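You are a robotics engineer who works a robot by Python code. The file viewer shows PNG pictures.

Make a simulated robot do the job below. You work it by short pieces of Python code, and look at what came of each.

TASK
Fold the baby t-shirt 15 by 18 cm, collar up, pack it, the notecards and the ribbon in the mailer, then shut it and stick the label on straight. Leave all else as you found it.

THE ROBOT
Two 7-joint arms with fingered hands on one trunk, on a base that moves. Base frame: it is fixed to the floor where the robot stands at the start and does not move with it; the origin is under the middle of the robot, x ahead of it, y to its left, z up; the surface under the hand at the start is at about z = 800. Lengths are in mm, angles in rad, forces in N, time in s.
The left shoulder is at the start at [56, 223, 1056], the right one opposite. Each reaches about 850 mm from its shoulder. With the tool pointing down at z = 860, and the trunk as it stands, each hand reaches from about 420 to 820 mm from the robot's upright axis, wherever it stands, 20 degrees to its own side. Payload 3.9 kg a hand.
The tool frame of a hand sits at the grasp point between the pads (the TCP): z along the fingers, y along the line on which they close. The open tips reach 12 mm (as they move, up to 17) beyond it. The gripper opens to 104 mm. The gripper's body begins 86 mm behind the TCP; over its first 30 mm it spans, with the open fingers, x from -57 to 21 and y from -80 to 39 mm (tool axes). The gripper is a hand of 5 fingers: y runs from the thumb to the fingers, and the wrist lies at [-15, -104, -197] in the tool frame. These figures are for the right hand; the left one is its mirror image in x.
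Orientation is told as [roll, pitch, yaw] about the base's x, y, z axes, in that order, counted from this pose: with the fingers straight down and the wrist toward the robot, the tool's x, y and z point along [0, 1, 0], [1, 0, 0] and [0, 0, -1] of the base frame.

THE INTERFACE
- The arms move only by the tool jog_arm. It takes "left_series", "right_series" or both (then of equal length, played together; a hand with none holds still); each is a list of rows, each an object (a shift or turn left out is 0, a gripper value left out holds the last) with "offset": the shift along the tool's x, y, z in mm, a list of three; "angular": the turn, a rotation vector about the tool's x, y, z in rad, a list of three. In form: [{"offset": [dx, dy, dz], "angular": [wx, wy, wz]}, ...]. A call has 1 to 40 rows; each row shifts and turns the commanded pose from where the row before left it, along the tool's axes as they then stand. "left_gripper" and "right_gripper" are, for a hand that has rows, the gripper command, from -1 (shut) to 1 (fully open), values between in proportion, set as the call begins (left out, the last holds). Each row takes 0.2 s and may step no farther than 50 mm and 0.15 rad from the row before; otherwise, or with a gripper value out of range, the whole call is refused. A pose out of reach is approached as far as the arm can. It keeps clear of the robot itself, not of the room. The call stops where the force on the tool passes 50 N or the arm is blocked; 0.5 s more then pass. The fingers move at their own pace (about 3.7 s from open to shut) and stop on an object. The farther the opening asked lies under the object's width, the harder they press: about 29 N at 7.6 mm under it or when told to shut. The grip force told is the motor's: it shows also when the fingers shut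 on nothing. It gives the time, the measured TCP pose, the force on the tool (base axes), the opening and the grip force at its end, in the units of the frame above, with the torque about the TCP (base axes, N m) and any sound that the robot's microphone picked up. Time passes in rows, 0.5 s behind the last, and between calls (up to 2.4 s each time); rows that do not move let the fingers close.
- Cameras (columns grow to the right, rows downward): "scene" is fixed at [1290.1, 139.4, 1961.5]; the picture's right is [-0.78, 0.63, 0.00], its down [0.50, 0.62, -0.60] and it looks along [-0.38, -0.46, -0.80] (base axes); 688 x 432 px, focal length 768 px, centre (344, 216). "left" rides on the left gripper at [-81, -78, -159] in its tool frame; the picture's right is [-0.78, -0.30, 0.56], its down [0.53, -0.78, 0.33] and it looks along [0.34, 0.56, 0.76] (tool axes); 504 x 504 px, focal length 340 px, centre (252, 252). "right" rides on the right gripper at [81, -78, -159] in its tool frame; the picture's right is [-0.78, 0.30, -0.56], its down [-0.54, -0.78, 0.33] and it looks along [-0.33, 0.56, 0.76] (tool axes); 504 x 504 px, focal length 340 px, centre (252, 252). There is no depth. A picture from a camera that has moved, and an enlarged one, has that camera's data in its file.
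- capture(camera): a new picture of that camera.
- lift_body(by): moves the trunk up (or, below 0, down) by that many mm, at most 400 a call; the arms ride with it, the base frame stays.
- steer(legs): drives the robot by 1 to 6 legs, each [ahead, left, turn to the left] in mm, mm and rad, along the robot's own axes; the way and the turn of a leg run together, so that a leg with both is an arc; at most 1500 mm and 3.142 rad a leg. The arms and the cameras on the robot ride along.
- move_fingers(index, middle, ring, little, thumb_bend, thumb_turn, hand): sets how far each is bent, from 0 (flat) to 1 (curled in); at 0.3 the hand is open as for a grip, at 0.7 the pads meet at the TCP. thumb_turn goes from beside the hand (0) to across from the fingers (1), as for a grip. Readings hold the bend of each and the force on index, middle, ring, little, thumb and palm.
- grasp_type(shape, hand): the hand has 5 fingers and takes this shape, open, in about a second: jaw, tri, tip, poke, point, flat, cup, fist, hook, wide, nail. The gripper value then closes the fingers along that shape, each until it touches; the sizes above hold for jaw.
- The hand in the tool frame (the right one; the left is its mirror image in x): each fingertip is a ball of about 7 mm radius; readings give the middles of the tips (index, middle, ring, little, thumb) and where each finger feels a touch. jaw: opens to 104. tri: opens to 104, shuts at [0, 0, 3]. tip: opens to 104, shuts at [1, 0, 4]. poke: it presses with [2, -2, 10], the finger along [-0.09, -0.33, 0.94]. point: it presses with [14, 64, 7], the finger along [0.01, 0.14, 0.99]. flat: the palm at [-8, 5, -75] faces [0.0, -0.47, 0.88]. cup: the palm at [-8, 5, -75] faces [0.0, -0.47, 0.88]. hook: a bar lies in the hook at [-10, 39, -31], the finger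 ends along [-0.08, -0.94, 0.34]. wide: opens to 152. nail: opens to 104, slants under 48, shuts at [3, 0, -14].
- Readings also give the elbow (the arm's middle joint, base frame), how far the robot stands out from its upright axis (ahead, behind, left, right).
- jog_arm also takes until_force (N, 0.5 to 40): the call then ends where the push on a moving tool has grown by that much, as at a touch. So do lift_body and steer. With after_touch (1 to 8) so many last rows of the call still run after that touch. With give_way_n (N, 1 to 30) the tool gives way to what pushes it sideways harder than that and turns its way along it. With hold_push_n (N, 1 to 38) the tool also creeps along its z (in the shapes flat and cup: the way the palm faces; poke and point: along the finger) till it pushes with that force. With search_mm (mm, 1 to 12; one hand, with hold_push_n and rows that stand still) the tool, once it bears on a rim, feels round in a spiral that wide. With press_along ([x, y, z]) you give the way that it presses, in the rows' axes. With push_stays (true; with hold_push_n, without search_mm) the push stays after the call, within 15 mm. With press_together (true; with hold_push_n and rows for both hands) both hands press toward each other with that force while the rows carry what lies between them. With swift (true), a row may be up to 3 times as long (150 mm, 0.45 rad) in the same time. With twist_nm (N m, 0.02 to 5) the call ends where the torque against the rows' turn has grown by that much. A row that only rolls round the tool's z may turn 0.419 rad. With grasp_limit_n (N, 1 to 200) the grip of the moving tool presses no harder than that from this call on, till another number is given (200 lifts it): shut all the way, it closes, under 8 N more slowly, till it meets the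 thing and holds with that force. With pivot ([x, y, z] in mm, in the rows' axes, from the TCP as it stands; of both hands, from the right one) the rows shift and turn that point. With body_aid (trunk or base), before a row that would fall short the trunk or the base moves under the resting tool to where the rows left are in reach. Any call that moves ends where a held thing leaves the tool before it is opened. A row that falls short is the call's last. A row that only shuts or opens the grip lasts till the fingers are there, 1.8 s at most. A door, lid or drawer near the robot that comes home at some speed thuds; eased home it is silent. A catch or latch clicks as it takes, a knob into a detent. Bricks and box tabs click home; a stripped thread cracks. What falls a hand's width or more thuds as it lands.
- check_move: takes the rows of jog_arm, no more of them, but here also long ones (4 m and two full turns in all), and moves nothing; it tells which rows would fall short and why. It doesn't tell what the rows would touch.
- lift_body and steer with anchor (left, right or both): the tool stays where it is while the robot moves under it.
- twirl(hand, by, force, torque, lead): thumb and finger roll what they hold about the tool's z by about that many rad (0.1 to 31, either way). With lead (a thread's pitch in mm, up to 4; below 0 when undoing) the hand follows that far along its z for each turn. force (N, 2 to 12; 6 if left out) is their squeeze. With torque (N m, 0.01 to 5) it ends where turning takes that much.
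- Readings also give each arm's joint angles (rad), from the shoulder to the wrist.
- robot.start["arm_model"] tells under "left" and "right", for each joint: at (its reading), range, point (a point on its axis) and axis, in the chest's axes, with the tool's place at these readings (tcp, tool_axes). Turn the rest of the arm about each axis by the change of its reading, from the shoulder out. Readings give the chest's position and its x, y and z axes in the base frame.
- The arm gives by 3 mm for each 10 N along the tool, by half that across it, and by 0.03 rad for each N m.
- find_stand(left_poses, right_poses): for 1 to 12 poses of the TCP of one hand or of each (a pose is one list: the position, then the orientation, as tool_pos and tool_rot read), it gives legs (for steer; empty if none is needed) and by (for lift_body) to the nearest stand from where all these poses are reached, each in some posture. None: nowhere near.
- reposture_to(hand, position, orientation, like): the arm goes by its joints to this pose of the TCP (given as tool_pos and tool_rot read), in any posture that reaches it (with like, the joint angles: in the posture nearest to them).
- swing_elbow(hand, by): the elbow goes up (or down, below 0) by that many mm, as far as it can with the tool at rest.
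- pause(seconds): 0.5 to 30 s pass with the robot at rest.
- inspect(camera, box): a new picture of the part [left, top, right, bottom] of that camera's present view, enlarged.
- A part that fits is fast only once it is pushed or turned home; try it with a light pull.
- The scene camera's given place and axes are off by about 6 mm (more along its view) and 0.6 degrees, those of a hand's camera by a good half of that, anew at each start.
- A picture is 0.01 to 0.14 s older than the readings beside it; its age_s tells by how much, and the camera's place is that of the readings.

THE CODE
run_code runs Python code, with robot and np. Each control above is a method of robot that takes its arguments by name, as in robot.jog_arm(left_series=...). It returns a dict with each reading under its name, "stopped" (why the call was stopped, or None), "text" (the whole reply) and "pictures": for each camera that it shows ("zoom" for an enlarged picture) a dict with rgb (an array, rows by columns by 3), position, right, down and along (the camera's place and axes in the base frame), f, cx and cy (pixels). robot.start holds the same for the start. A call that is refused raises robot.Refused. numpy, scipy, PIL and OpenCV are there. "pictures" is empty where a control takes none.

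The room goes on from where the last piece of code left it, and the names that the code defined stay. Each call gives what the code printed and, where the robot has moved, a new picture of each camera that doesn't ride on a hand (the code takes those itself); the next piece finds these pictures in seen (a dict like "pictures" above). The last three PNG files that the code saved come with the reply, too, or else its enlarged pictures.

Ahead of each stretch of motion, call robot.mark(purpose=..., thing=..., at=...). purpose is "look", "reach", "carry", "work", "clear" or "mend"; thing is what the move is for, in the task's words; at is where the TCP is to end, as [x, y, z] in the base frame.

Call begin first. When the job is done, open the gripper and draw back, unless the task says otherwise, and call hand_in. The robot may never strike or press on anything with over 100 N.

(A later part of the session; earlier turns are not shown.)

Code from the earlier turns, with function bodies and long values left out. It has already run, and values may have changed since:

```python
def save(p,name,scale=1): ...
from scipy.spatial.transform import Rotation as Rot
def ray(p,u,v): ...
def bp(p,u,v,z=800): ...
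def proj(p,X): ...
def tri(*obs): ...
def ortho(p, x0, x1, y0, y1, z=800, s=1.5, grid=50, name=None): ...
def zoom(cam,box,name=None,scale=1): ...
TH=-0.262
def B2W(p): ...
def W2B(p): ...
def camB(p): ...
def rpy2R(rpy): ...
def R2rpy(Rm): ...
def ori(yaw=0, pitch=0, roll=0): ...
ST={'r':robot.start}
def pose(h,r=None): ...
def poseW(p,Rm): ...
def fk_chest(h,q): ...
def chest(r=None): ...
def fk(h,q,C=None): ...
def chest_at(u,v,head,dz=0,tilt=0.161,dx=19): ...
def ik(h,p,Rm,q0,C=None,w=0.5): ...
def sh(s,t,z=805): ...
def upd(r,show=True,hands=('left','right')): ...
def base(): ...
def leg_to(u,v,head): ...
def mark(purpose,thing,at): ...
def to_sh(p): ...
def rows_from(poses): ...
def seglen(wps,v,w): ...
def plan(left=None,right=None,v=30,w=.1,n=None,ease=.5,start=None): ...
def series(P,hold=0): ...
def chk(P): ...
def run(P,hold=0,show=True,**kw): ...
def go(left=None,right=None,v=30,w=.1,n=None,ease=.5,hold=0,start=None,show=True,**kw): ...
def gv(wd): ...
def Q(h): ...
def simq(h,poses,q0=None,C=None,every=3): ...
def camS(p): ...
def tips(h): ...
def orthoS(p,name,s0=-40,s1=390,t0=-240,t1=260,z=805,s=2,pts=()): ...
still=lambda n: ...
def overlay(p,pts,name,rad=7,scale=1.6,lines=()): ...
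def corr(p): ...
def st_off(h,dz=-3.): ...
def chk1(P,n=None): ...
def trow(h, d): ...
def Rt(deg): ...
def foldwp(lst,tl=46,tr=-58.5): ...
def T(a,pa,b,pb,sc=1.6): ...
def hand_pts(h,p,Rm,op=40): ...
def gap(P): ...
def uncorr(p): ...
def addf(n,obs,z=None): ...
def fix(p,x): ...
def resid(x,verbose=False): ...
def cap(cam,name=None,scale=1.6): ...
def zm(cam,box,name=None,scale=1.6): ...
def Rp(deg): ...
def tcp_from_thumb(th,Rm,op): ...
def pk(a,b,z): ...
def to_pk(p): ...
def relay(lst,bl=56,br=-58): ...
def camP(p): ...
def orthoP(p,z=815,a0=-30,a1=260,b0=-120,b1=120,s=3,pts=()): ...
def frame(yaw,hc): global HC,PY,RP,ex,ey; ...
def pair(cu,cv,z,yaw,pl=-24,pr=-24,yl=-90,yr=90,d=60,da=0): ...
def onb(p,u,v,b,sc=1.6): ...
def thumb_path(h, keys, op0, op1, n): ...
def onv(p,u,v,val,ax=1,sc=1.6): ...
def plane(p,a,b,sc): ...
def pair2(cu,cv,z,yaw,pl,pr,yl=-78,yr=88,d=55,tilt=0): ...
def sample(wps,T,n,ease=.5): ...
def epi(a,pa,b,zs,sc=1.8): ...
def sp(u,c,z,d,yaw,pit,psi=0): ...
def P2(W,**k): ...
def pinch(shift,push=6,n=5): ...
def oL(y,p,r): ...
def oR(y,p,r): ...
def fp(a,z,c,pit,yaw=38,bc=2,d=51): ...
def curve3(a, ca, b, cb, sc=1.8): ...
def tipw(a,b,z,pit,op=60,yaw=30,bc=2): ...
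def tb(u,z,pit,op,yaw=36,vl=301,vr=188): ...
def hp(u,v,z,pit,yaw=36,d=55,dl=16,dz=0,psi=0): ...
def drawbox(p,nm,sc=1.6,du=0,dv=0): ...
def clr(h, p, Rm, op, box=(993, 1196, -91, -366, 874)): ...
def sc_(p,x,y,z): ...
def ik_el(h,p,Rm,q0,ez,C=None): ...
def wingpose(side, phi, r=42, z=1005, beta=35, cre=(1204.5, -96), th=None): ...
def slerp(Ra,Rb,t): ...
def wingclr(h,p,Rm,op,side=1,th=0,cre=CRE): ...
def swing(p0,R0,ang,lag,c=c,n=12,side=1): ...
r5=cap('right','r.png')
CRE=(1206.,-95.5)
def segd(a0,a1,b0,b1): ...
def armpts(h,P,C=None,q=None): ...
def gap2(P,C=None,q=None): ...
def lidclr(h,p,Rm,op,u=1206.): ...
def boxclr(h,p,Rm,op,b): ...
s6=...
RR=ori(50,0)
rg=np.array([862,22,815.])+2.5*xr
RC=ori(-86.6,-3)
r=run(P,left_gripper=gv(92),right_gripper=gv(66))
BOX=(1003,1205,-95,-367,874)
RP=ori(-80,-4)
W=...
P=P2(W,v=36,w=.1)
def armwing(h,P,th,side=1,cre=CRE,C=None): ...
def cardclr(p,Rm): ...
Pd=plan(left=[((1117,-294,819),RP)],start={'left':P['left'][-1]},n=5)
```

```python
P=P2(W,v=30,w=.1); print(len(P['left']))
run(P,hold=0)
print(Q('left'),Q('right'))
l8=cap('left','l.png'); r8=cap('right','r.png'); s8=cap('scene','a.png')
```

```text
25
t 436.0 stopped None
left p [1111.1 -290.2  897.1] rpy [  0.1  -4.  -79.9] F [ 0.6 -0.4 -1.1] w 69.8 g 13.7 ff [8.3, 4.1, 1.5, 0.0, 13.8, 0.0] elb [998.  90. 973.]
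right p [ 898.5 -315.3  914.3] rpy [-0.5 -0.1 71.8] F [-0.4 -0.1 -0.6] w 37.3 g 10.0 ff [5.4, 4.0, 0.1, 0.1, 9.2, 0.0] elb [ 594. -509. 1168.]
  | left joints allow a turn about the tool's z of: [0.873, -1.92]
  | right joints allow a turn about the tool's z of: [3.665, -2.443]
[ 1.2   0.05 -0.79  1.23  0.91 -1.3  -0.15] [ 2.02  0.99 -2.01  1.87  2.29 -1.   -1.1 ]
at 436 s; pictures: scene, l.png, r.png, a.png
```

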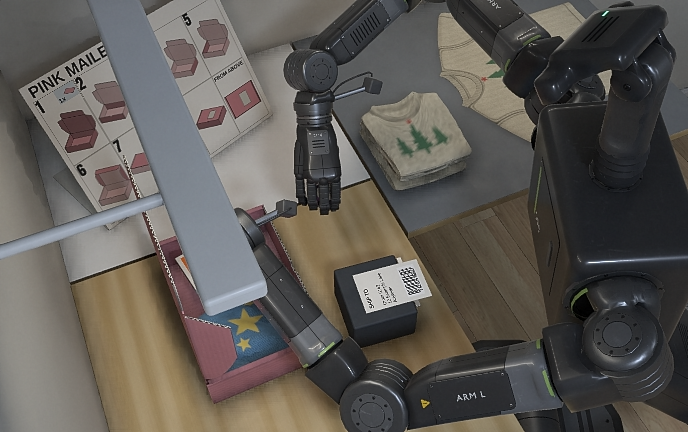

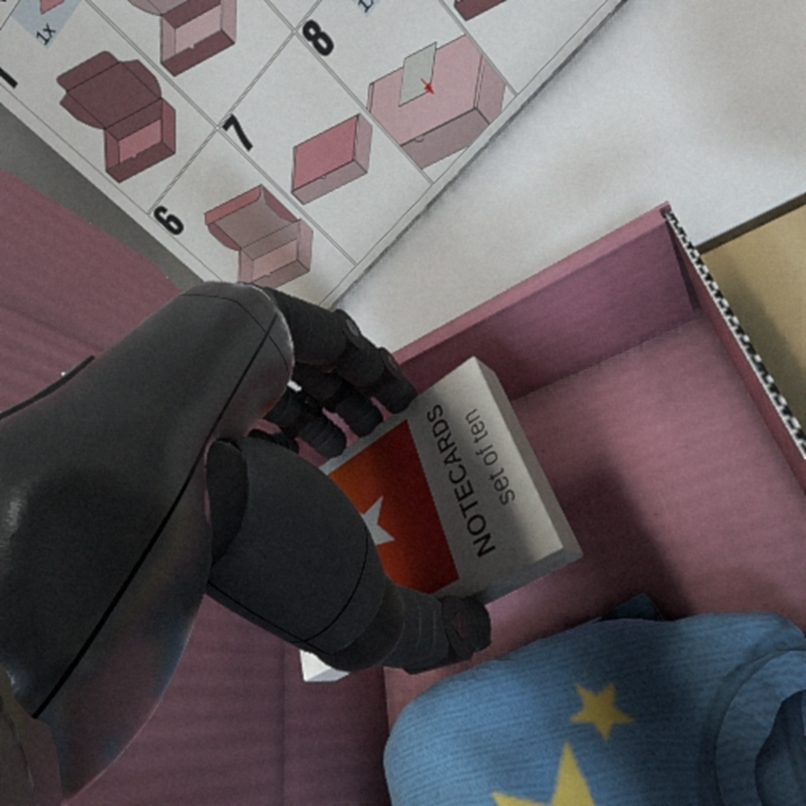

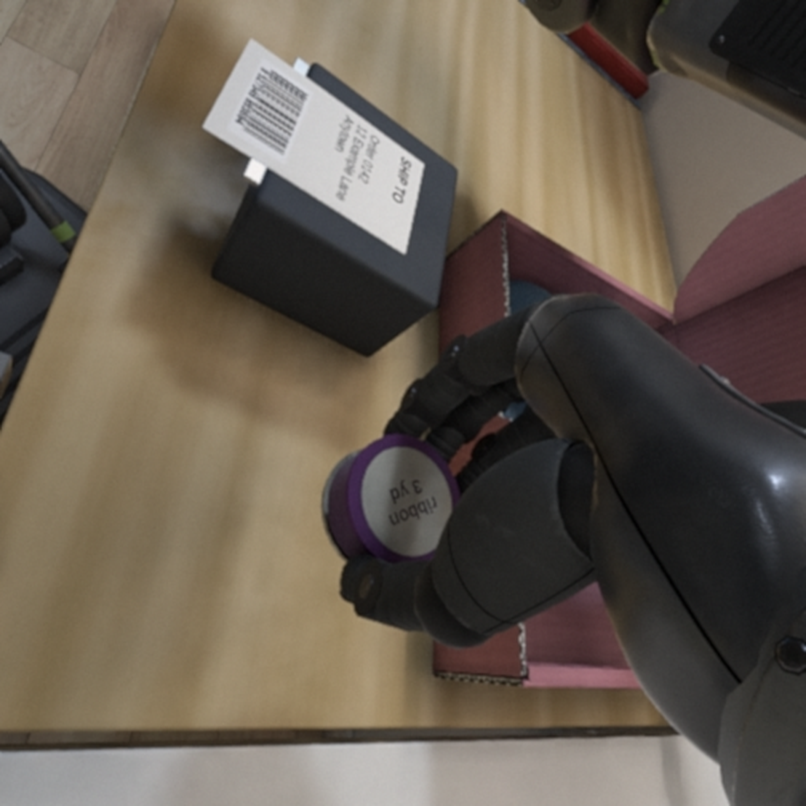

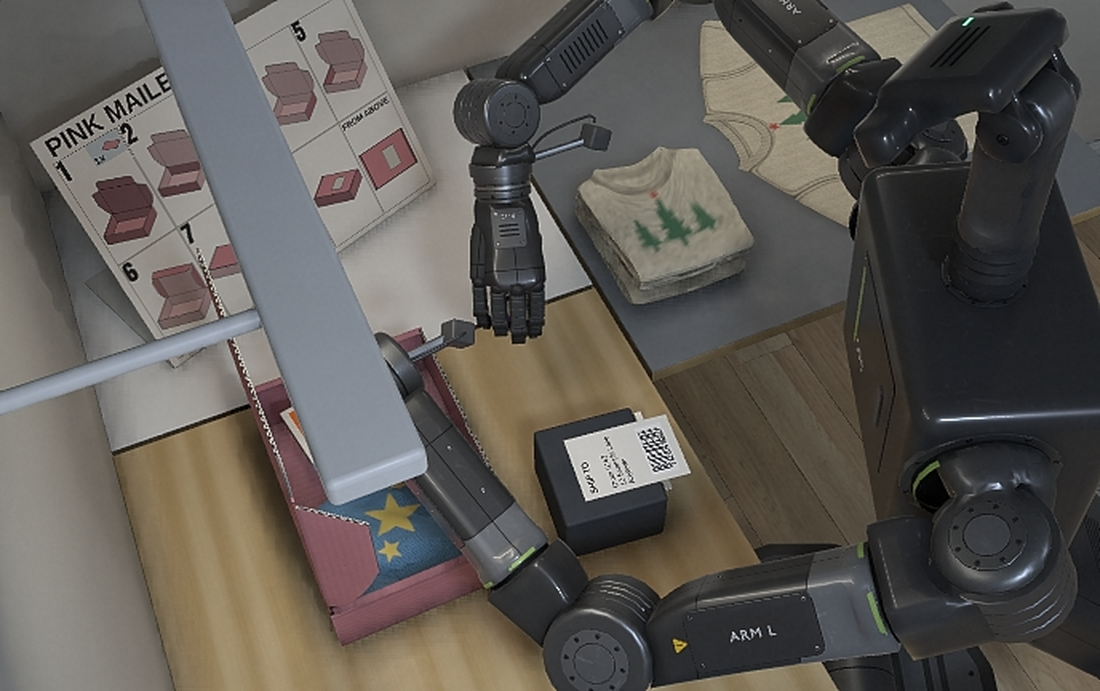

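```python
print('right rim inner',sc_(l8,664,218,874).round(1),sc_(l8,410,360,874).round(1),'floor',sc_(l8,696,313,804).round(1),'hem',sc_(l8,645,594,806).round(0),sc_(l8,520,648,812).round(0),sc_(l8,420,700,815).round(0))
print('label',[sc_(r8,x,y,875).round(1) for x,y in [(252,39),(203,127),(406,253),(424,164)]])
P=plan(left=[((1118,-296,862),RP),((1120,-297,826),RP)],v=18)
run(P)
r=ST['r']
if not r['stopped'] and abs(np.array(r['left_contact_force'])).max()<3:
    go(left=[((1120,-297,816),RP)],n=4,ease=0,until_force=3)
print(tips('left').round(0))
l9=cap('left','l.png')
```

```text
right rim inner [1005. -370.  874.] [1120. -366.  874.] floor [1006. -371.  804.] hem [1069. -259.  806.] [1124. -248.  812.] [1176. -236.  815.]
label [array([818., -79., 875.]), array([ 808., -154.,  875.]), array([ 921., -167.,  875.]), array([931., -92., 875.])]
t 437.4 stopped None
left p [1120.  -296.2  825.8] rpy [  0.1  -4.  -79.9] F [ 0.5  0.  -1.3] w 69.8 g 13.9 ff [8.2, 4.1, 1.5, 0.1, 13.8, 0.0] elb [983.  90. 948.]
  | left joints allow a turn about the tool's z of: [0.698, -1.92]
t 439.0 stopped stopped in row 4 (left hand): the force on the tool changed by as much as was asked; the commanded pose now lies on the row's line, as far along as the tool got
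left p [1119.5 -297.   818.8] rpy [  0.2  -3.8 -80.5] F [ 0.7 -0.3 -0.3] w 69.8 g 13.5 ff [8.2, 4.1, 2.7, 0.0, 13.9, 0.0] elb [981.  89. 946.]
  | left joints allow a turn about the tool's z of: [0.698, -1.92]
  | stopped in row 4 (left hand): the force on the tool changed by as much as was asked; the commanded pose now lies on the row's line, as far along as the tool got
[[1121. -338.  817.]
 [1138. -336.  817.]
 [1154. -332.  821.]
 [1168. -330.  834.]
 [1112. -254.  813.]]
at 439 s; pictures: scene, l.png
```

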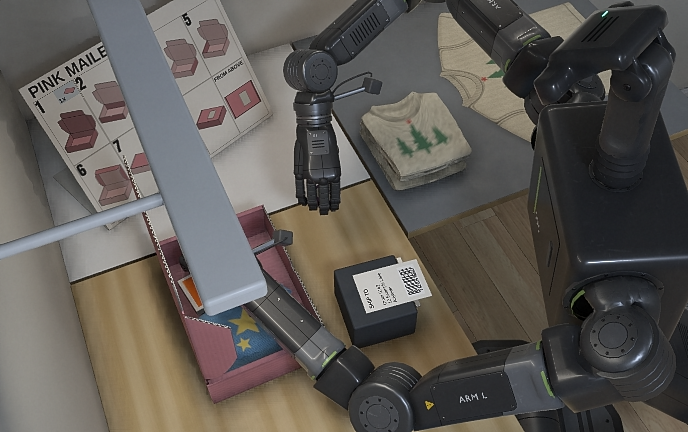

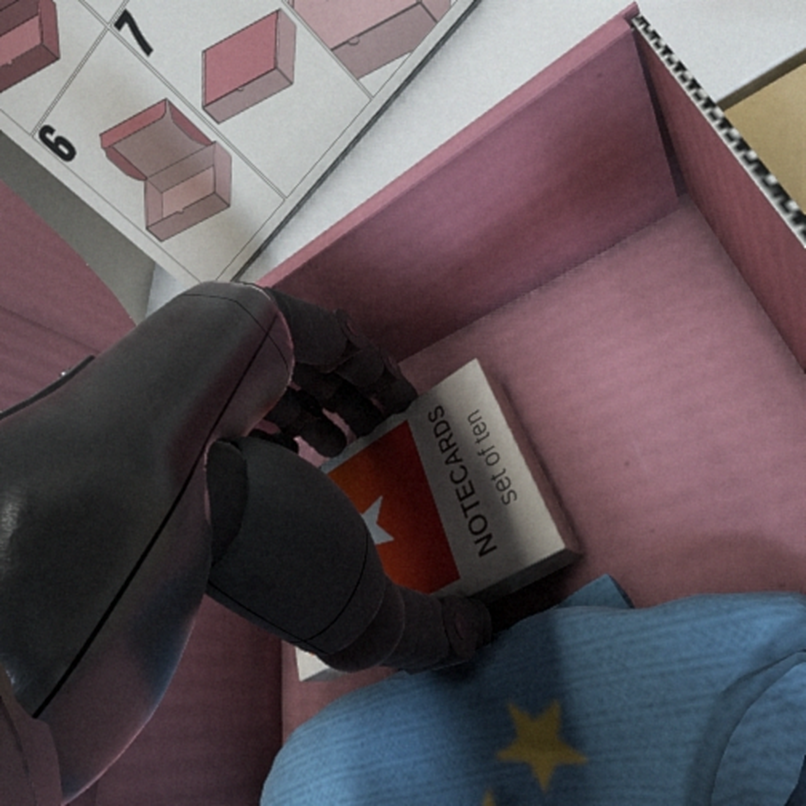

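```python
p0,R0=pose('left')
print(clr('left',p0+[9,0,0],R0,74,BOX))
pA=p0+[9,0.5,0.3]
rows=[(p0+(pA-p0)*.5,R0),(pA,R0)]
mark('carry','notecards',pA)
run({'left':rows})
mark('clear','notecards',(1118,-292,880))
P={'left':[(pA,R0)]*3+plan(left=[(pA+[0,0,22],R0),((1118,-292,880),R0)],start={'left':(pA,R0)},n=5)['left']}
run(P,left_gripper=gv(79))
print(tips('left').round(0))
l9=cap('left','l.png'); s9=cap('scene','a.png')
```

```text
[ 79.  14. 111.   2.]
t 439.6 stopped None
left p [1124.1 -296.8  818.8] rpy [ -0.1  -4.  -80.4] F [-0.5 -0.   0.4] w 69.8 g 13.6 ff [8.1, 3.9, 2.3, 0.0, 13.8, 0.0] elb [983.  88. 948.]
  | left joints allow a turn about the tool's z of: [0.698, -1.92]
t 442.2 stopped None
left p [1113.9 -291.7  879.7] rpy [ -0.2  -4.2 -80.4] F [ 0.5  0.3 -1.1] w 80.3 g 0.0 ff [0.0, 0.0, 0.0, 0.0, 0.1, 0.0] elb [993.  90. 965.]
  | left joints allow a turn about the tool's z of: [0.873, -1.92]
[[1116. -339.  880.]
 [1133. -336.  879.]
 [1149. -334.  884.]
 [1162. -328.  896.]
 [1106. -245.  873.]]
at 442 s; pictures: scene, l.png, a.png
```

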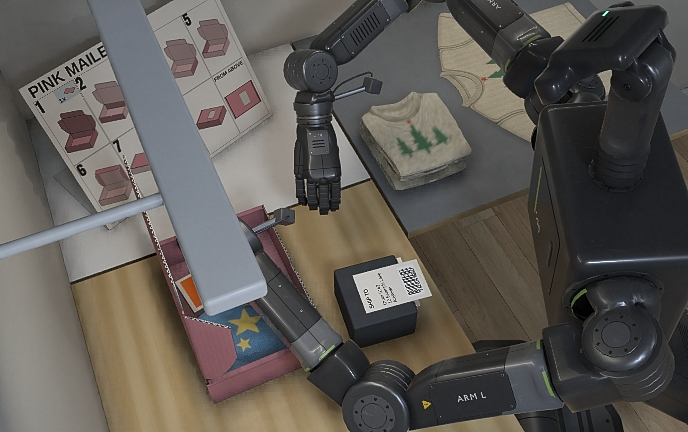

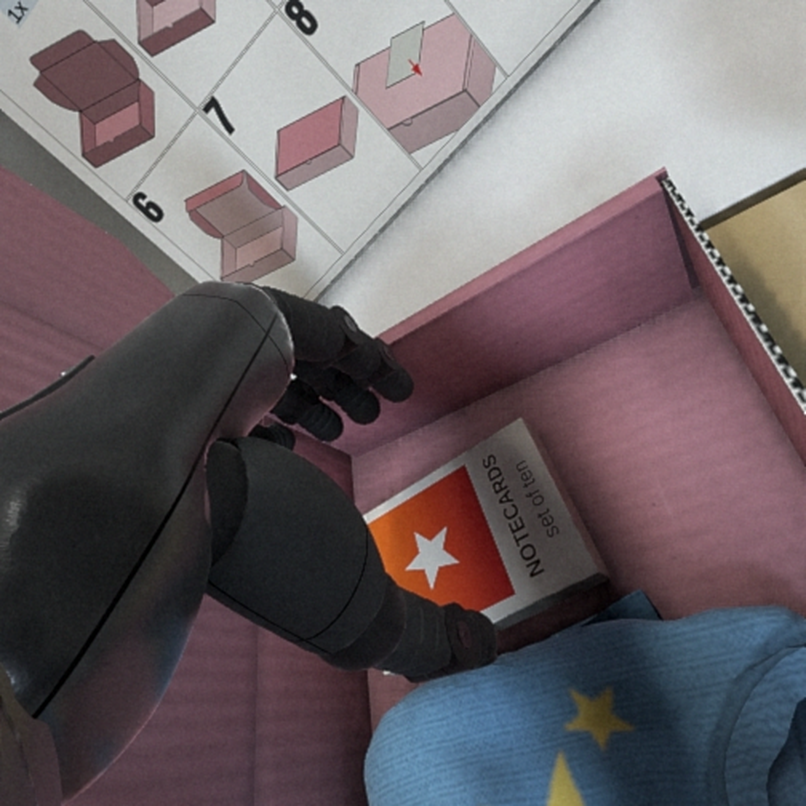

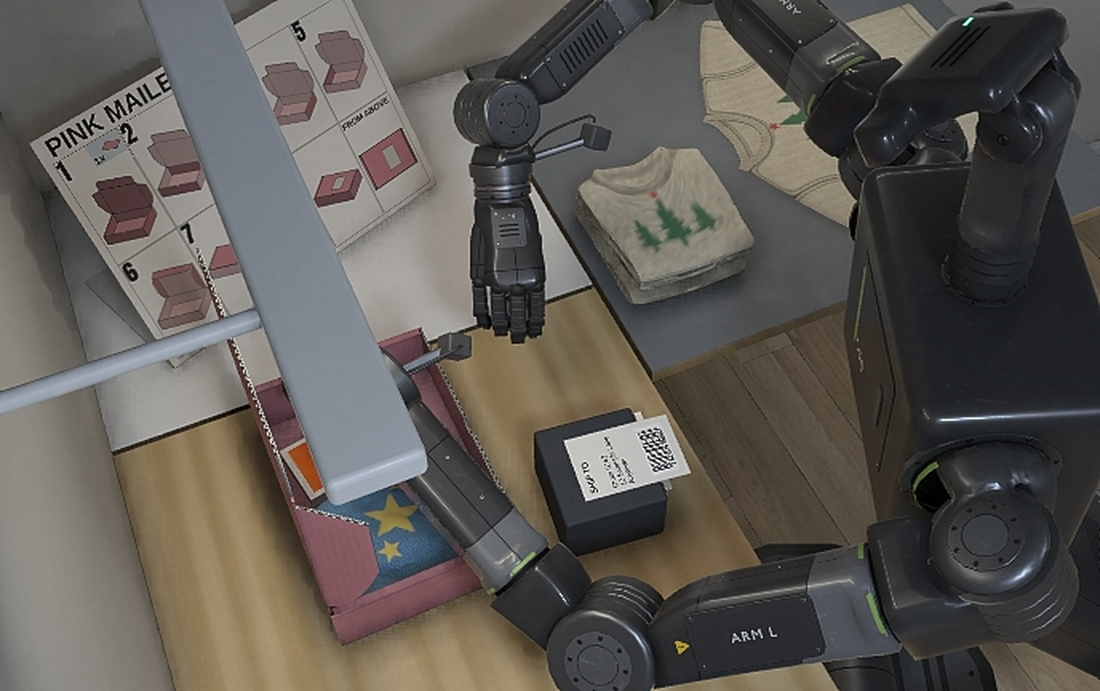

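```python
print('cards near',sc_(l9,520,418,822).round(1),sc_(l9,597,571,822).round(1),'front rim',sc_(l9,665,178,874).round(1),sc_(l9,803,400,874).round(1))
RW=ori(-88,0); RB=ori(84,0,0)
W=[(((1085,-235,900),ori(-82,-3)),((925,-312,917),ori(75,0))),
   (((1052,-130,903),ori(-86,-1)),((1000,-303,910),ori(80,0))),
   (((1048,-90,896),RW),((1036,-296,888),RB))]
P=P2(W,v=28); print(len(P['left']),gap2(P),armwing('left',P['left'],60))
print([clr('right',np.array([1036,-296,z]),RB,48,BOX) for z in (860,840,818)])
if gap2(P).min()>25 and chk1(P):
    mark('carry','ribbon',(1036,-296,818))
    run(P,left_gripper=gv(36))
    l10=cap('left','l.png'); r10=cap('right','r.png')
```

```text
cards near [1091. -337.  822.] [1078. -266.  822.] front rim [1002. -371.  874.] [1002. -280.  874.]
107 [ 73  63  54  46  40  35  25   9  -5 -14 -22 -38 -52 -42 -49 -52 -44 -33 -20 -18 -30 -28 -27 -27 -15   0  16  31  45  60  74  84  92 101 109 116 122 129 136 141 145 150
 154 158 162 166 170 174 177 181 184 187 191 194 197 199 200 200 199 199 199 199 199 218 220 222 224 225 226 224 218 211 204 197 189 181 173 166 158 151 144 138 131 125
 120 115 110 106 103 100  97  96  95  95  95  96  89  80  67  52  35  27  31  42  54  60  68] [2744, 2741, 2737, 2733, 2729, 2697, 2660, 2622, 2582, 2542, 2501, 2459, 2416, 2373, 2329, 2284, 2239, 2193, 2147, 2101, 2055, 2008, 1961, 1914, 1867, 1820, 1774, 1727, 1681, 1634, 1588, 1543, 1498, 1453, 1409, 1365, 1321, 1279, 1237, 1195, 1155, 1115, 1075, 1037, 999, 962, 926, 891, 857, 823, 791, 759, 729, 699, 670, 642, 615, 589, 564, 540, 517, 495, 473, 453, 433, 415, 397, 380, 364, 349, 335, 318, 301, 285, 270, 256, 241, 227, 214, 202, 191, 179, 168, 157, 147, 138, 129, 121, 113, 106, 99, 93, 86, 80, 73, 68, 62, 57, 54, 54, 56, 61, 61, 60, 58, 55, 53]
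[array([ 20., 107., 146.,  24.]), array([ 16., 107., 143.,  11.]), array([ 14., 107., 143.,   8.])]
at 442 s; pictures: none, as the robot has not moved
```

```python
RB=Rot.from_euler('z',TH).as_matrix(); print(TH,pose('left')[0].round(1),pose('right')[0].round(1))
O_wall=ori(-88,0); O_rib=ori(86,0,0)
W=[(((1085,-235,900),ori(-82,-3)),((925,-312,917),ori(75,0))),
   (((1052,-130,903),ori(-86,-1)),((1000,-303,910),ori(81,0))),
   (((1048,-90,896),O_wall),((1034,-294,888),O_rib))]
P=P2(W,v=28); print(len(P['left']),gap2(P),armwing('left',P['left'],60))
print([clr('right',np.array([1034,-294,z]),O_rib,48,BOX) for z in (860,840,818)])
if abs(pose('left')[0][0]-1113.9)<1 and gap2(P).min()>25 and chk1(P):
    mark('carry','ribbon',(1034,-294,818))
    run(P,left_gripper=gv(36))
    l10=cap('left','l.png'); r10=cap('right','r.png')
```

```text
-0.262 [1113.9 -291.7  879.7] [ 898.6 -315.5  914.3]
9 [73 76 87 73 45 30 41 57 67] [37, 39, 41, 45, 55, 63, 60, 56, 53]
[array([ 19., 109., 144.,  25.]), array([ 16., 109., 141.,  13.]), array([ 14., 109., 141.,  10.])]
check: every row is in reach
t 445.1 stopped None
left p [1047.6  -90.2  896.2] rpy [ -0.1   0.3 -88. ] F [ 0.5 -0.1 -0.5] w 36.6 g 0.1 ff [0.0, 0.0, 0.0, 0.0, 0.0, 0.0] elb [994. 258. 926.]
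right p [1034.2 -294.1  887.8] rpy [-0.1 -0.1 86.1] F [-0.4  0.3 -0.8] w 38.9 g 9.7 ff [5.1, 4.8, 0.1, 0.0, 9.8, 0.0] elb [ 744. -443. 1140.]
  | left joints allow a turn about the tool's z of: [2.967, -2.793]
  | right joints allow a turn about the tool's z of: [1.047, -1.745]
at 445 s; pictures: scene, l.png, r.png
```

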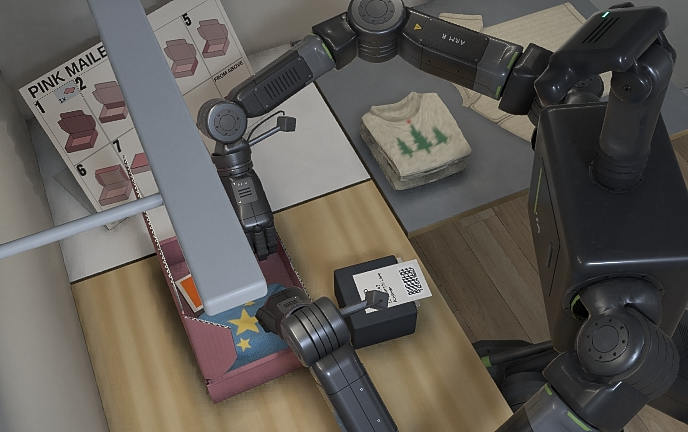

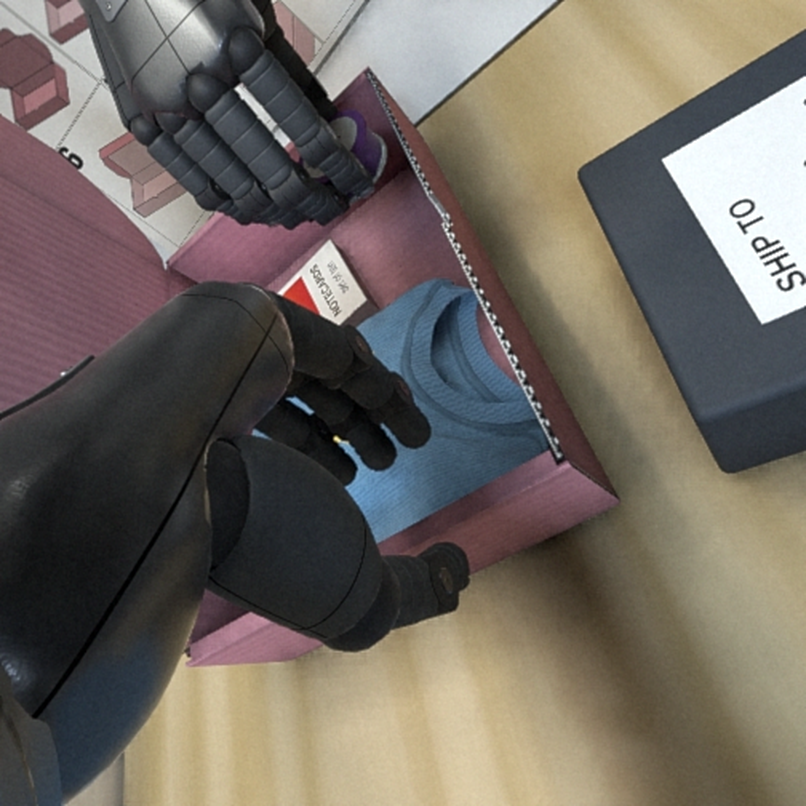

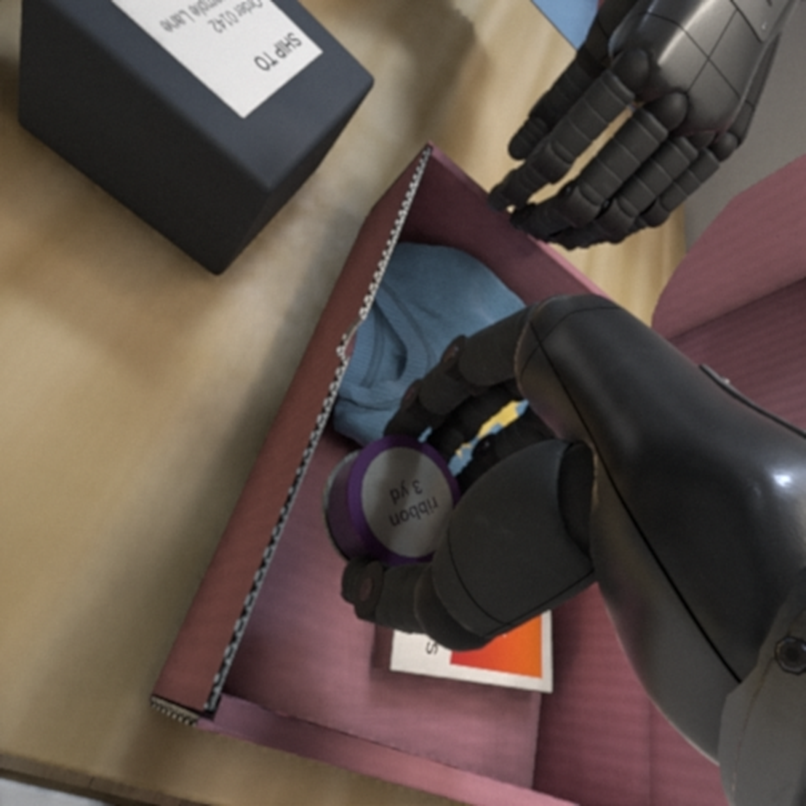

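```python
r=go(right=[((1038,-295,850),O_rib),((1038,-295,825),O_rib)],v=18)
if not r['stopped'] and abs(np.array(r['right_contact_force'])).max()<2.5:
    r=go(right=[((1038,-295,816.5),O_rib)],n=3,ease=0,until_force=3)
    print(tips('right').round(0))
    p0,R0=pose('right')
    if p0[2]<821:
        mark('clear','ribbon',(1042,-294,895))
        P={'right':[(p0,R0)]*3+plan(right=[(p0+[0,0,24],R0),((1042,-294,895),R0)],start={'right':(p0,R0)},n=5)['right']}
        run(P,right_gripper=gv(55))
r11=cap('right','r.png'); s11=cap('scene','a.png'); l11=cap('left','l.png')
```

```text
t 446.3 stopped None
right p [1038.  -294.9  825.2] rpy [ 0.2  0.3 86.1] F [-0.3 -0.2 -0.3] w 38.9 g 9.6 ff [5.1, 4.9, 0.0, 0.0, 9.7, 0.0] elb [ 756. -436. 1107.]
  | right joints allow a turn about the tool's z of: [1.047, -1.571]
t 447.3 stopped None
right p [1037.9 -294.8  817.1] rpy [ 0.  -0.1 86.1] F [-0.5 -0.6  0.6] w 38.6 g 9.6 ff [5.3, 4.8, 0.1, 0.0, 10.1, 0.1] elb [ 756. -436. 1101.]
  | right joints allow a turn about the tool's z of: [1.047, -1.571]
[[1033. -271.  812.]
 [1051. -272.  813.]
 [1066. -279.  817.]
 [1083. -278.  829.]
 [1036. -327.  813.]]
t 451.1 stopped None
right p [1041.5 -294.1  893.2] rpy [ 0.  -0.1 85.6] F [-0.  -0.3 -0.3] w 54.7 g 0.0 ff [0.0, 0.1, 0.0, 0.0, 0.0, 0.0] elb [ 749. -439. 1139.]
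  | right joints allow a turn about the tool's z of: [1.047, -1.571]
at 451 s; pictures: scene, r.png, a.png, l.png
```

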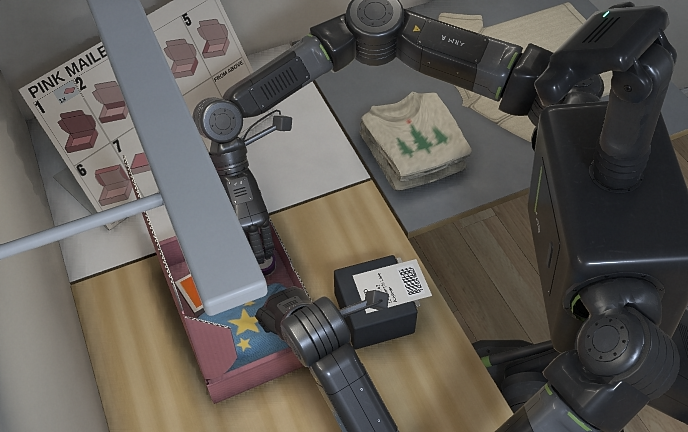

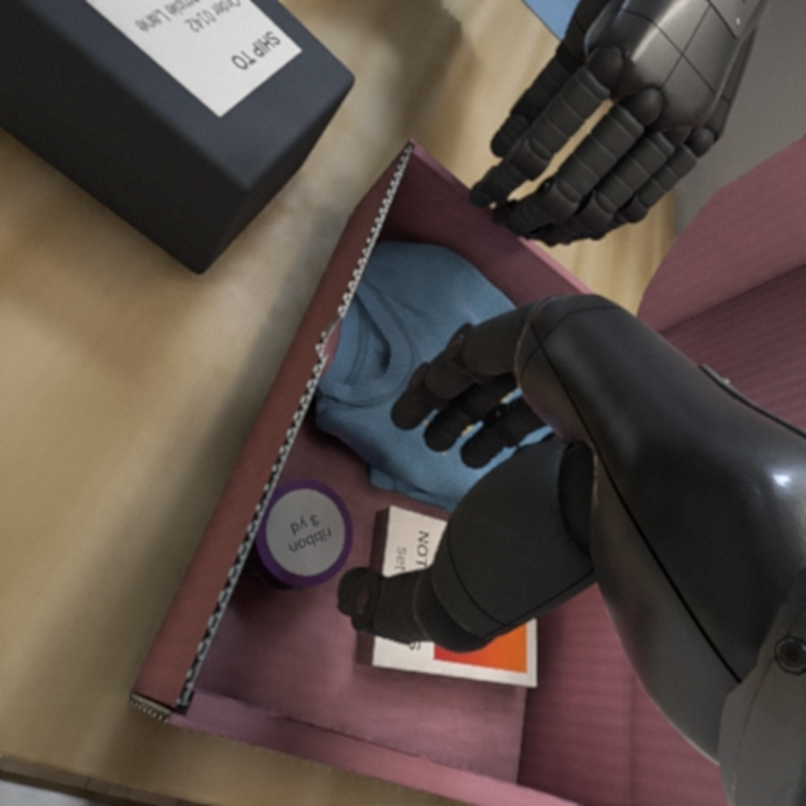

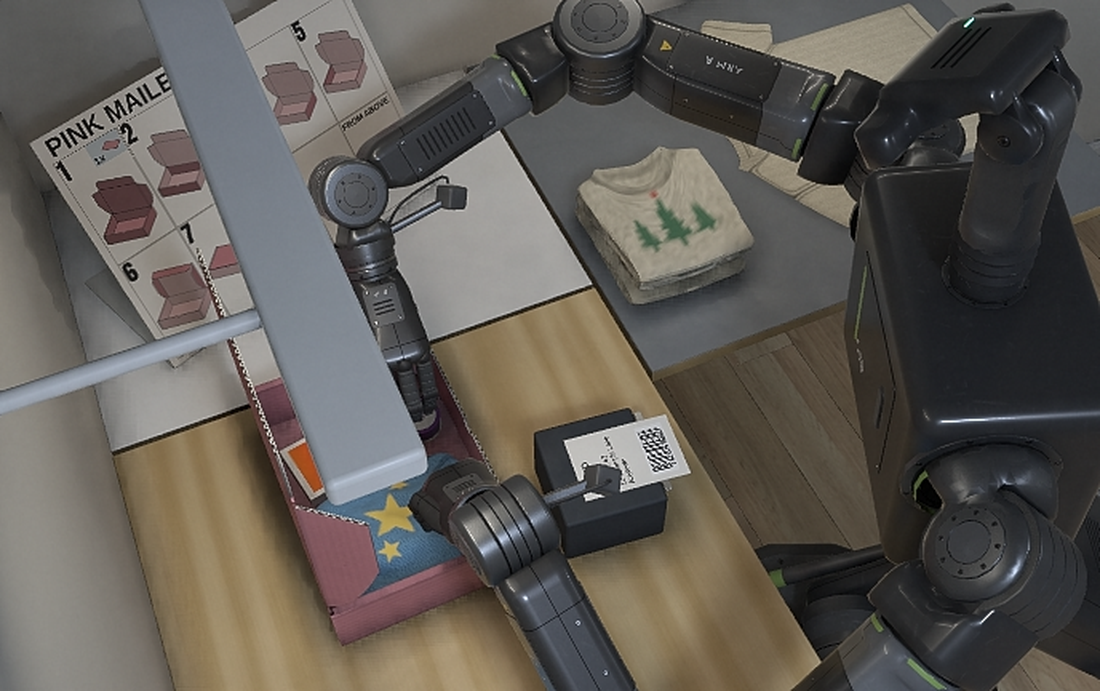

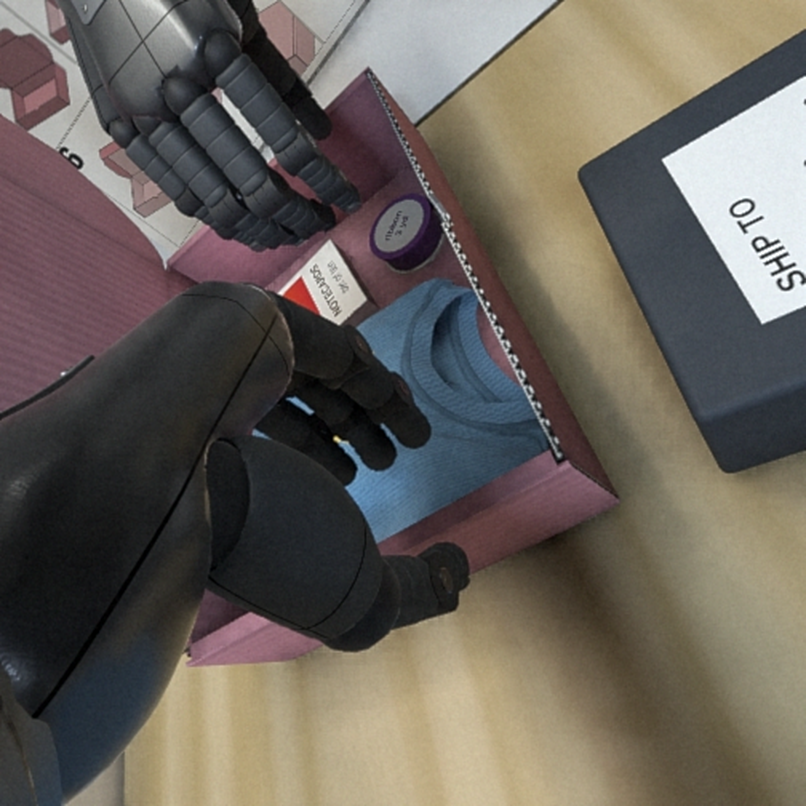

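```python
za=zm('right',[200,120,360,280],'r.png'); zb=zm('left',[210,160,370,350],'l.png'); zs=zm('scene',[180,270,340,410],'a.png')
print('ribbon',sc_(r11,304,533,822).round(1),sc_(l11,400,227,822).round(1))
print('left wall',sc_(l11,558,462,874).round(1),sc_(l11,545,453,874).round(1),sc_(l11,380,546,874).round(1),sc_(l11,618,498,801).round(1))
print('chest',[sc_(s6,x,y,1235).round(0) for x,y in [(897,135),(945,385)]],[[sc_(s6,x,y,z).round(0) for z in (850,900,950)] for x,y in [(862,290),(905,520)]])
```

```text
ribbon [1039. -299.  822.] [1039. -297.  822.]
left wall [1004.  -86.  874.] [1007.  -91.  874.] [1082.  -90.  874.] [1002.  -87.  801.]
chest [array([ 632., -111., 1235.]), array([ 745.,  121., 1235.])] [[array([ 508., -215.,  850.]), array([ 540., -184.,  900.]), array([ 571., -154.,  950.])], [array([633.,  61., 850.]), array([659.,  79., 900.]), array([685.,  98., 950.])]]
at 451 s; pictures: r.png, l.png, a.png
```

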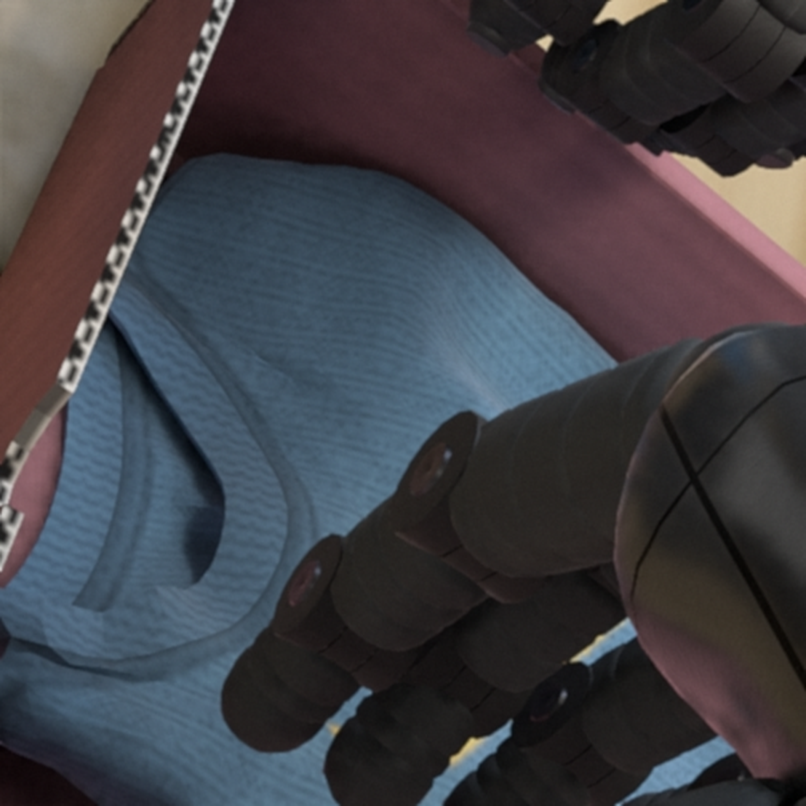

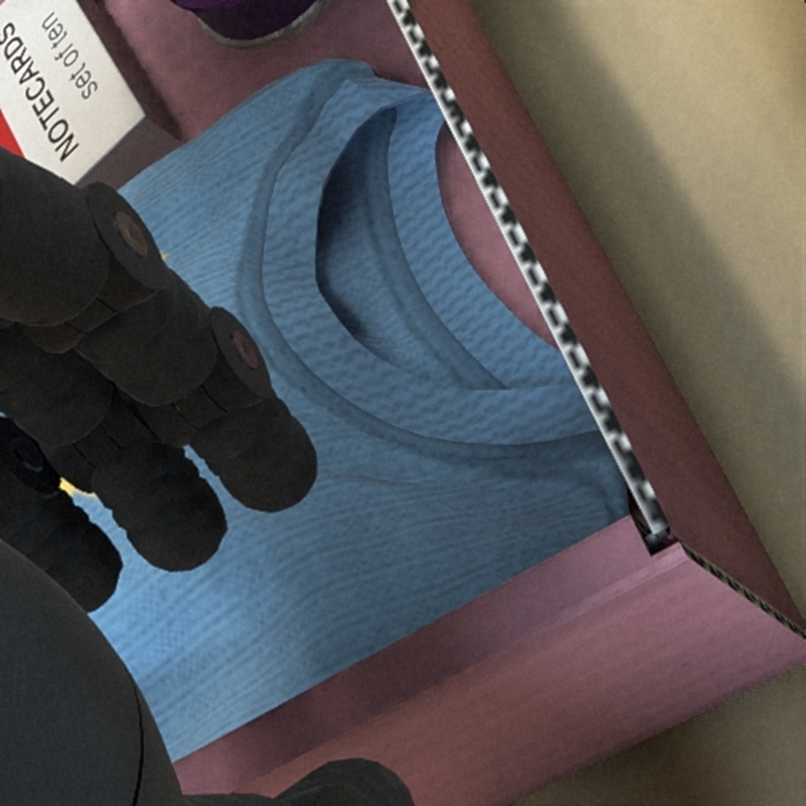

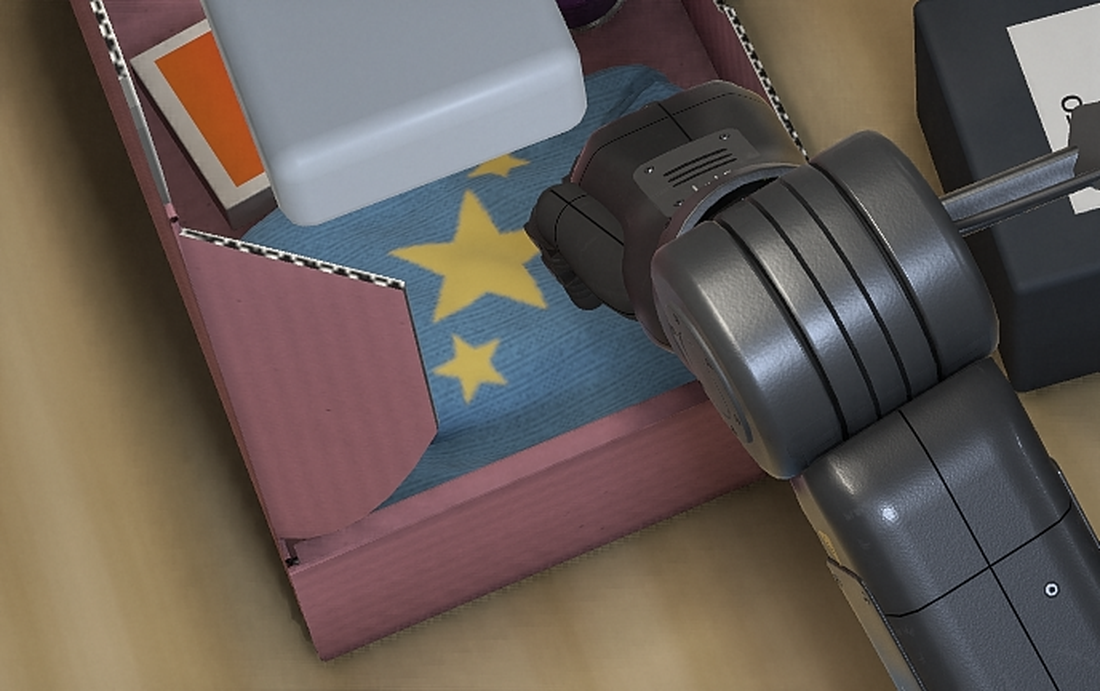

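```python
HU,HZ,LL=1206.,874.,196.
VL,VR=-95.5,-368.5
def rwing(phi,th=None,r=38,z=1003,beta=45,cre=(HU,VR)):
    a=np.radians(phi); t=np.radians(phi if th is None else th); b=np.radians(beta)
    w=np.array([-np.sin(a),-np.cos(a),0]); n=np.array([np.cos(a),-np.sin(a),0]); wt=np.array([-np.sin(t),-np.cos(t),0])
    zz=-np.cos(b)*w-np.sin(b)*np.array([0,0,1.]); y=n
    return np.array([cre[0],cre[1],z])+r*wt, np.c_[np.cross(y,zz),y,zz]
def trace(h,Ws,C,q,n=8,show=True):
    for k in range(1,len(Ws)):
        Pk=plan(**{h:[Ws[k]]},start={h:Ws[k-1]},n=n)[h]
        for p,Rm in Pk: q,e,er=ik(h,p,Rm,q,C,w=2)
        pts=fk(h,q,C)[2]
        if show: print(h[0],p.round(0),np.degrees(R2rpy(Rm)).round(0),q.round(2),round(e,1),round(er,3),'elb',pts[3].round(0),'wr',pts[5].round(0),round(np.linalg.norm(pts[5]-pts[1])))
    return q
C2=chest_at(618,18,-10,dz=50,tilt=.1,dx=0)
qr,_,_=ik('right',*pose('right'),Q('right'),C2,w=2)
for beta in (35,55):
    print('beta',beta)
    Ws=[pose('right'),rwing(15,0,r=80,beta=beta)]+[rwing(a,th,beta=beta) for a,th in ((15,0),(50,45),(90,90),(115,118),(130,135))]
    q=trace('right',Ws,C2,qr)
```

```text
beta 35
r [1206. -448. 1003.] [ 55.  -0. -15.] [ 1.84  0.95 -1.94  0.91  2.83 -0.85 -0.12] 0.0 0.0 elb [ 774. -494. 1136.] wr [1061. -586. 1104.] 583
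r [1206. -406. 1003.] [ 55.   0. -15.] [ 1.89  0.98 -1.98  1.11  2.78 -0.7  -0.04] 0.0 0.0 elb [ 764. -498. 1144.] wr [1061. -544. 1104.] 557
r [1179. -395. 1003.] [ 55.   0. -50.] [ 2.08  1.17 -2.11  1.8   0.8  -0.51  2.22] 0.0 0.0 elb [ 699. -521. 1157.] wr [ 982. -425. 1104.] 424
r [1168. -368. 1003.] [ 55.   0. -90.] [ 1.98  0.86 -1.98  1.96  0.6  -1.5   2.97] 0.0 0.0 elb [ 793. -477. 1172.] wr [ 998. -264. 1104.] 384
r [1172. -351. 1003.] [  55.    0. -115.] [ 1.67  0.62 -1.57  1.71  0.55 -1.98  2.97] 9.3 0.067 elb [ 861. -427. 1110.] wr [1061. -199. 1109.] 443
r [1179. -342. 1003.] [  55.    0. -130.] [ 1.8   0.43 -1.72  1.36  0.78 -1.98  2.97] 33.5 0.203 elb [ 896. -377. 1145.] wr [1132. -186. 1127.] 514
beta 55
r [1206. -448. 1003.] [ 35.   0. -15.] [ 2.06  0.9  -2.16  1.04  2.5  -0.76  0.06] 0.0 0.0 elb [ 776. -484. 1182.] wr [1073. -543. 1156.] 567
r [1206. -406. 1003.] [ 35.   0. -15.] [ 2.13  0.89 -2.23  1.19  2.43 -0.66  0.2 ] 0.0 0.0 elb [ 773. -483. 1195.] wr [1073. -501. 1156.] 544
r [1179. -395. 1003.] [ 35.   0. -50.] [ 2.44  0.88 -2.53  1.71  1.22 -0.61  1.95] 0.0 0.0 elb [ 739. -477. 1249.] wr [1016. -396. 1156.] 443
r [1168. -368. 1003.] [ 35.   0. -90.] [ 2.39  0.57 -2.45  1.77  1.21 -1.24  2.78] 0.0 0.0 elb [ 809. -408. 1283.] wr [1043. -264. 1156.] 431
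r [1172. -351. 1003.] [  35.    0. -115.] [ 2.13  0.45 -2.12  1.51  1.28 -1.73  2.97] 0.0 0.0 elb [ 868. -379. 1233.] wr [1103. -203. 1156.] 487
r [1179. -342. 1003.] [  35.    0. -130.] [ 1.95  0.34 -1.9   1.2   1.22 -1.98  2.97] 5.6 0.038 elb [ 903. -348. 1189.] wr [1157. -186. 1160.] 542
at 451 s; pictures: none, as the robot has not moved
```

```python
def lidax(al):
    a=np.radians(al); return np.array([-np.sin(a),0,np.cos(a)]),np.array([np.cos(a),0,np.sin(a)])
def lidpt(al,s,n,v): 
    S,N=lidax(al); return np.array([HU,v,HZ])+s*S+n*N
def flappt(al,ga,r,off,v):
    S,N=lidax(al+ga); return lidpt(al,LL,0,v)+r*S+off*N
def lgrip(al,kap,op=51,s=150,d=24,lat=5.6,psi=None,side=1):
    S,N=lidax(al); L=np.array([0,side*1.,0]); ch=op+14
    k=np.radians(kap)
    def Rof(ps):
        y=np.sin(ps)*N-np.cos(ps)*L; z=-np.cos(k)*S-np.sin(k)*(np.cos(ps)*N+np.sin(ps)*L); return np.c_[np.cross(y,z),y,z]
    from scipy.optimize import brentq
    ps=np.radians(psi) if psi is not None else brentq(lambda ps:(Rof(ps)@np.array([-6*side,ch,0]))@N-(d+8.5),0,1.3)
    Rm=Rof(ps); th=lidpt(al,s,-d,(VL if side>0 else VR)+side*lat)
    return th-Rm@np.array([0,-ch/2,4.5]),Rm
ql,_,_=ik('left',*pose('left'),Q('left'),C2,w=2)
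Ws=[pose('left'),lgrip(0,0,lat=50),lgrip(0,0),lgrip(20,12),lgrip(42,30),lgrip(64,48)]
q=trace('left',Ws,C2,ql)
Ws=[pose('right'),rwing(15,0,r=80,beta=55),rwing(15,0,r=33,beta=55),rwing(60,60,r=33,beta=55),rwing(103,110,r=33,beta=55),rwing(80,95,r=100,beta=60),
    (np.array([1160,-260,1165.]),ori(0,-15)),(flappt(0,0,40,0,-245),ori(0,-12)),(flappt(0,68,40,0,-245),ori(0,-70)),(np.array([1160,-245,1005.]),ori(0,-70)),(np.array([1110,-330,1060.]),ori(30,-60)),
    (np.array([1180,-430,1015.]),rwing(15,beta=25)[1]),(np.array([1182,-380,1015.]),rwing(15,beta=25)[1]),(lidpt(64,145,-24,-380),rwing(15,beta=35)[1]),(lidpt(64,172,-15,-260),ori(0,-20))]
q=trace('right',Ws,C2,qr)
```

```text
l [1201.  -72. 1028.] [  0.   0. -55.] [ 1.41  0.17 -0.7   1.35  0.97 -1.62  0.06] 0.0 0.0 elb [1016.  218. 1040.] wr [1153.   22. 1226.] 517
l [1201. -116. 1028.] [  0.   0. -55.] [ 1.45  0.06 -0.74  1.24  0.93 -1.58  0.07] 0.0 0.0 elb [1015.  184. 1052.] wr [1153.  -22. 1226.] 537
l [1149. -116. 1018.] [  5. -11. -57.] [ 1.27  0.17 -0.75  1.69  0.81 -1.51  0.22] 0.0 0.0 elb [1003.  222.  994.] wr [1071.    1. 1191.] 449
l [1100. -115.  986.] [  7. -22. -63.] [ 1.05  0.27 -0.76  1.99  0.72 -1.34  0.23] 0.0 0.0 elb [972. 260. 933.] wr [1015.   34. 1129.] 377
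l [1067. -115.  938.] [ 12. -30. -74.] [ 0.83  0.38 -0.79  2.11  0.68 -1.05  0.07] 0.0 0.0 elb [929. 302. 888.] wr [ 990.   58. 1057.] 347
r [1206. -448. 1003.] [ 35.   0. -15.] [ 2.06  0.9  -2.16  1.04  2.5  -0.76  0.06] 0.0 0.0 elb [ 776. -484. 1182.] wr [1073. -543. 1156.] 567
r [1206. -402. 1003.] [ 35.   0. -15.] [ 2.14  0.89 -2.24  1.21  2.43 -0.64  0.22] 0.0 0.0 elb [ 773. -482. 1197.] wr [1073. -496. 1156.] 541
r [1177. -385. 1003.] [ 35.   0. -60.] [ 2.44  0.82 -2.51  1.78  1.1  -0.79  2.26] 0.0 0.0 elb [ 753. -465. 1259.] wr [1017. -357. 1156.] 429
r [1175. -357. 1003.] [  35.    0. -103.] [ 2.33  0.43 -2.41  1.63  1.35 -1.4   2.91] 0.0 0.0 elb [ 842. -371. 1283.] wr [1076. -227. 1156.] 461
r [1106. -360. 1003.] [ 30.   0. -80.] [ 2.53  0.72 -2.49  2.01  1.19 -1.22  2.64] 0.0 0.0 elb [ 757. -441. 1291.] wr [ 978. -276. 1166.] 372
r [1160. -260. 1165.] [ -0. -15.   0.] [ 2.63  0.68 -2.24  1.67  1.66 -0.83  0.81] 0.0 0.0 elb [ 744. -424. 1320.] wr [1008. -275. 1328.] 453
r [1206. -245. 1110.] [  0. -12.  -0.] [ 2.47  0.56 -2.25  1.54  1.65 -0.76  0.82] 0.0 0.0 elb [ 795. -400. 1306.] wr [1063. -260. 1281.] 480
r [1169. -245. 1085.] [  0. -70.  -0.] [ 1.9   0.94 -2.04  2.14 -0.53 -1.16  2.08] 0.0 0.0 elb [ 776. -491. 1148.] wr [ 948. -260. 1054.] 339
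r [1160. -245. 1005.] [  0. -70.  -0.] [ 1.72  0.9  -2.11  2.09 -0.74 -1.27  2.18] 0.0 0.0 elb [ 790. -486. 1110.] wr [ 939. -260.  974.] 352
r [1110. -330. 1060.] [ -0. -60.  30.] [ 0.46  1.05 -0.14  1.91 -1.08  0.39  2.34] 0.1 0.0 elb [ 644. -499.  962.] wr [ 924. -454. 1068.] 396
r [1180. -430. 1015.] [ 65.   0. -15.] [ 1.85  1.06 -1.97  1.1  -0.13  0.78  2.97] 0.0 0.0 elb [ 741. -510. 1133.] wr [1031. -582. 1085.] 559
r [1182. -380. 1015.] [ 65.   0. -15.] [ 1.95  1.06 -2.09  1.29 -0.07  0.61  2.97] 0.0 0.0 elb [ 738. -510. 1147.] wr [1033. -532. 1085.] 528
r [1065. -380.  916.] [ 55.   0. -15.] [ 2.02  1.38 -2.27  1.71 -0.35  0.41  2.93] 0.0 0.0 elb [ 637. -534. 1123.] wr [ 920. -517. 1017.] 443
r [1045. -260.  936.] [  0. -20.   0.] [ 2.33  1.24 -2.54  2.03 -1.09  0.1   2.97] 36.1 0.488 elb [ 667. -525. 1169.] wr [ 922. -406. 1056.] 368
at 451 s; pictures: none, as the robot has not moved
```

```python
mark('reach','mailer (right wing)',(1206,-402,1003))
lg=leg_to(614,20,-11); print(lg)
upd(robot.steer(legs=[lg],anchor='both'))
print(base(),chest()[0].round(0),Q('left'),Q('right'))
l12=cap('left','l.png'); r12=cap('right','r.png')
```

```text
[18.41624154526962, -4.8917238867342006, 0.24701378228062373]
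t 453.8 stopped None
left p [1047.6  -90.4  895.8] rpy [  0.1   0.4 -87.8] F [ 0.6  0.3 -0.8] w 36.6 g 0.0 ff [0.1, 0.0, 0.1, 0.0, 0.0, 0.1] elb [965. 254. 932.]
right p [1041.3 -294.4  893.6] rpy [-0.1  0.  85.9] F [-0.2 -0.4 -0.7] w 54.7 g 0.1 ff [0.1, 0.0, 0.0, 0.0, 0.0, 0.1] elb [ 765. -495. 1150.]
(np.float64(613.1707391000482), np.float64(15.653265202521787), np.float64(-11.000789666511807)) [ 612.   16. 1113.] [ 1.03  0.27 -0.79  1.8   1.14 -1.55 -0.22] [ 1.89  0.93 -1.96  1.55  2.34 -1.13 -1.31]
at 454 s; pictures: scene, l.png, r.png
```

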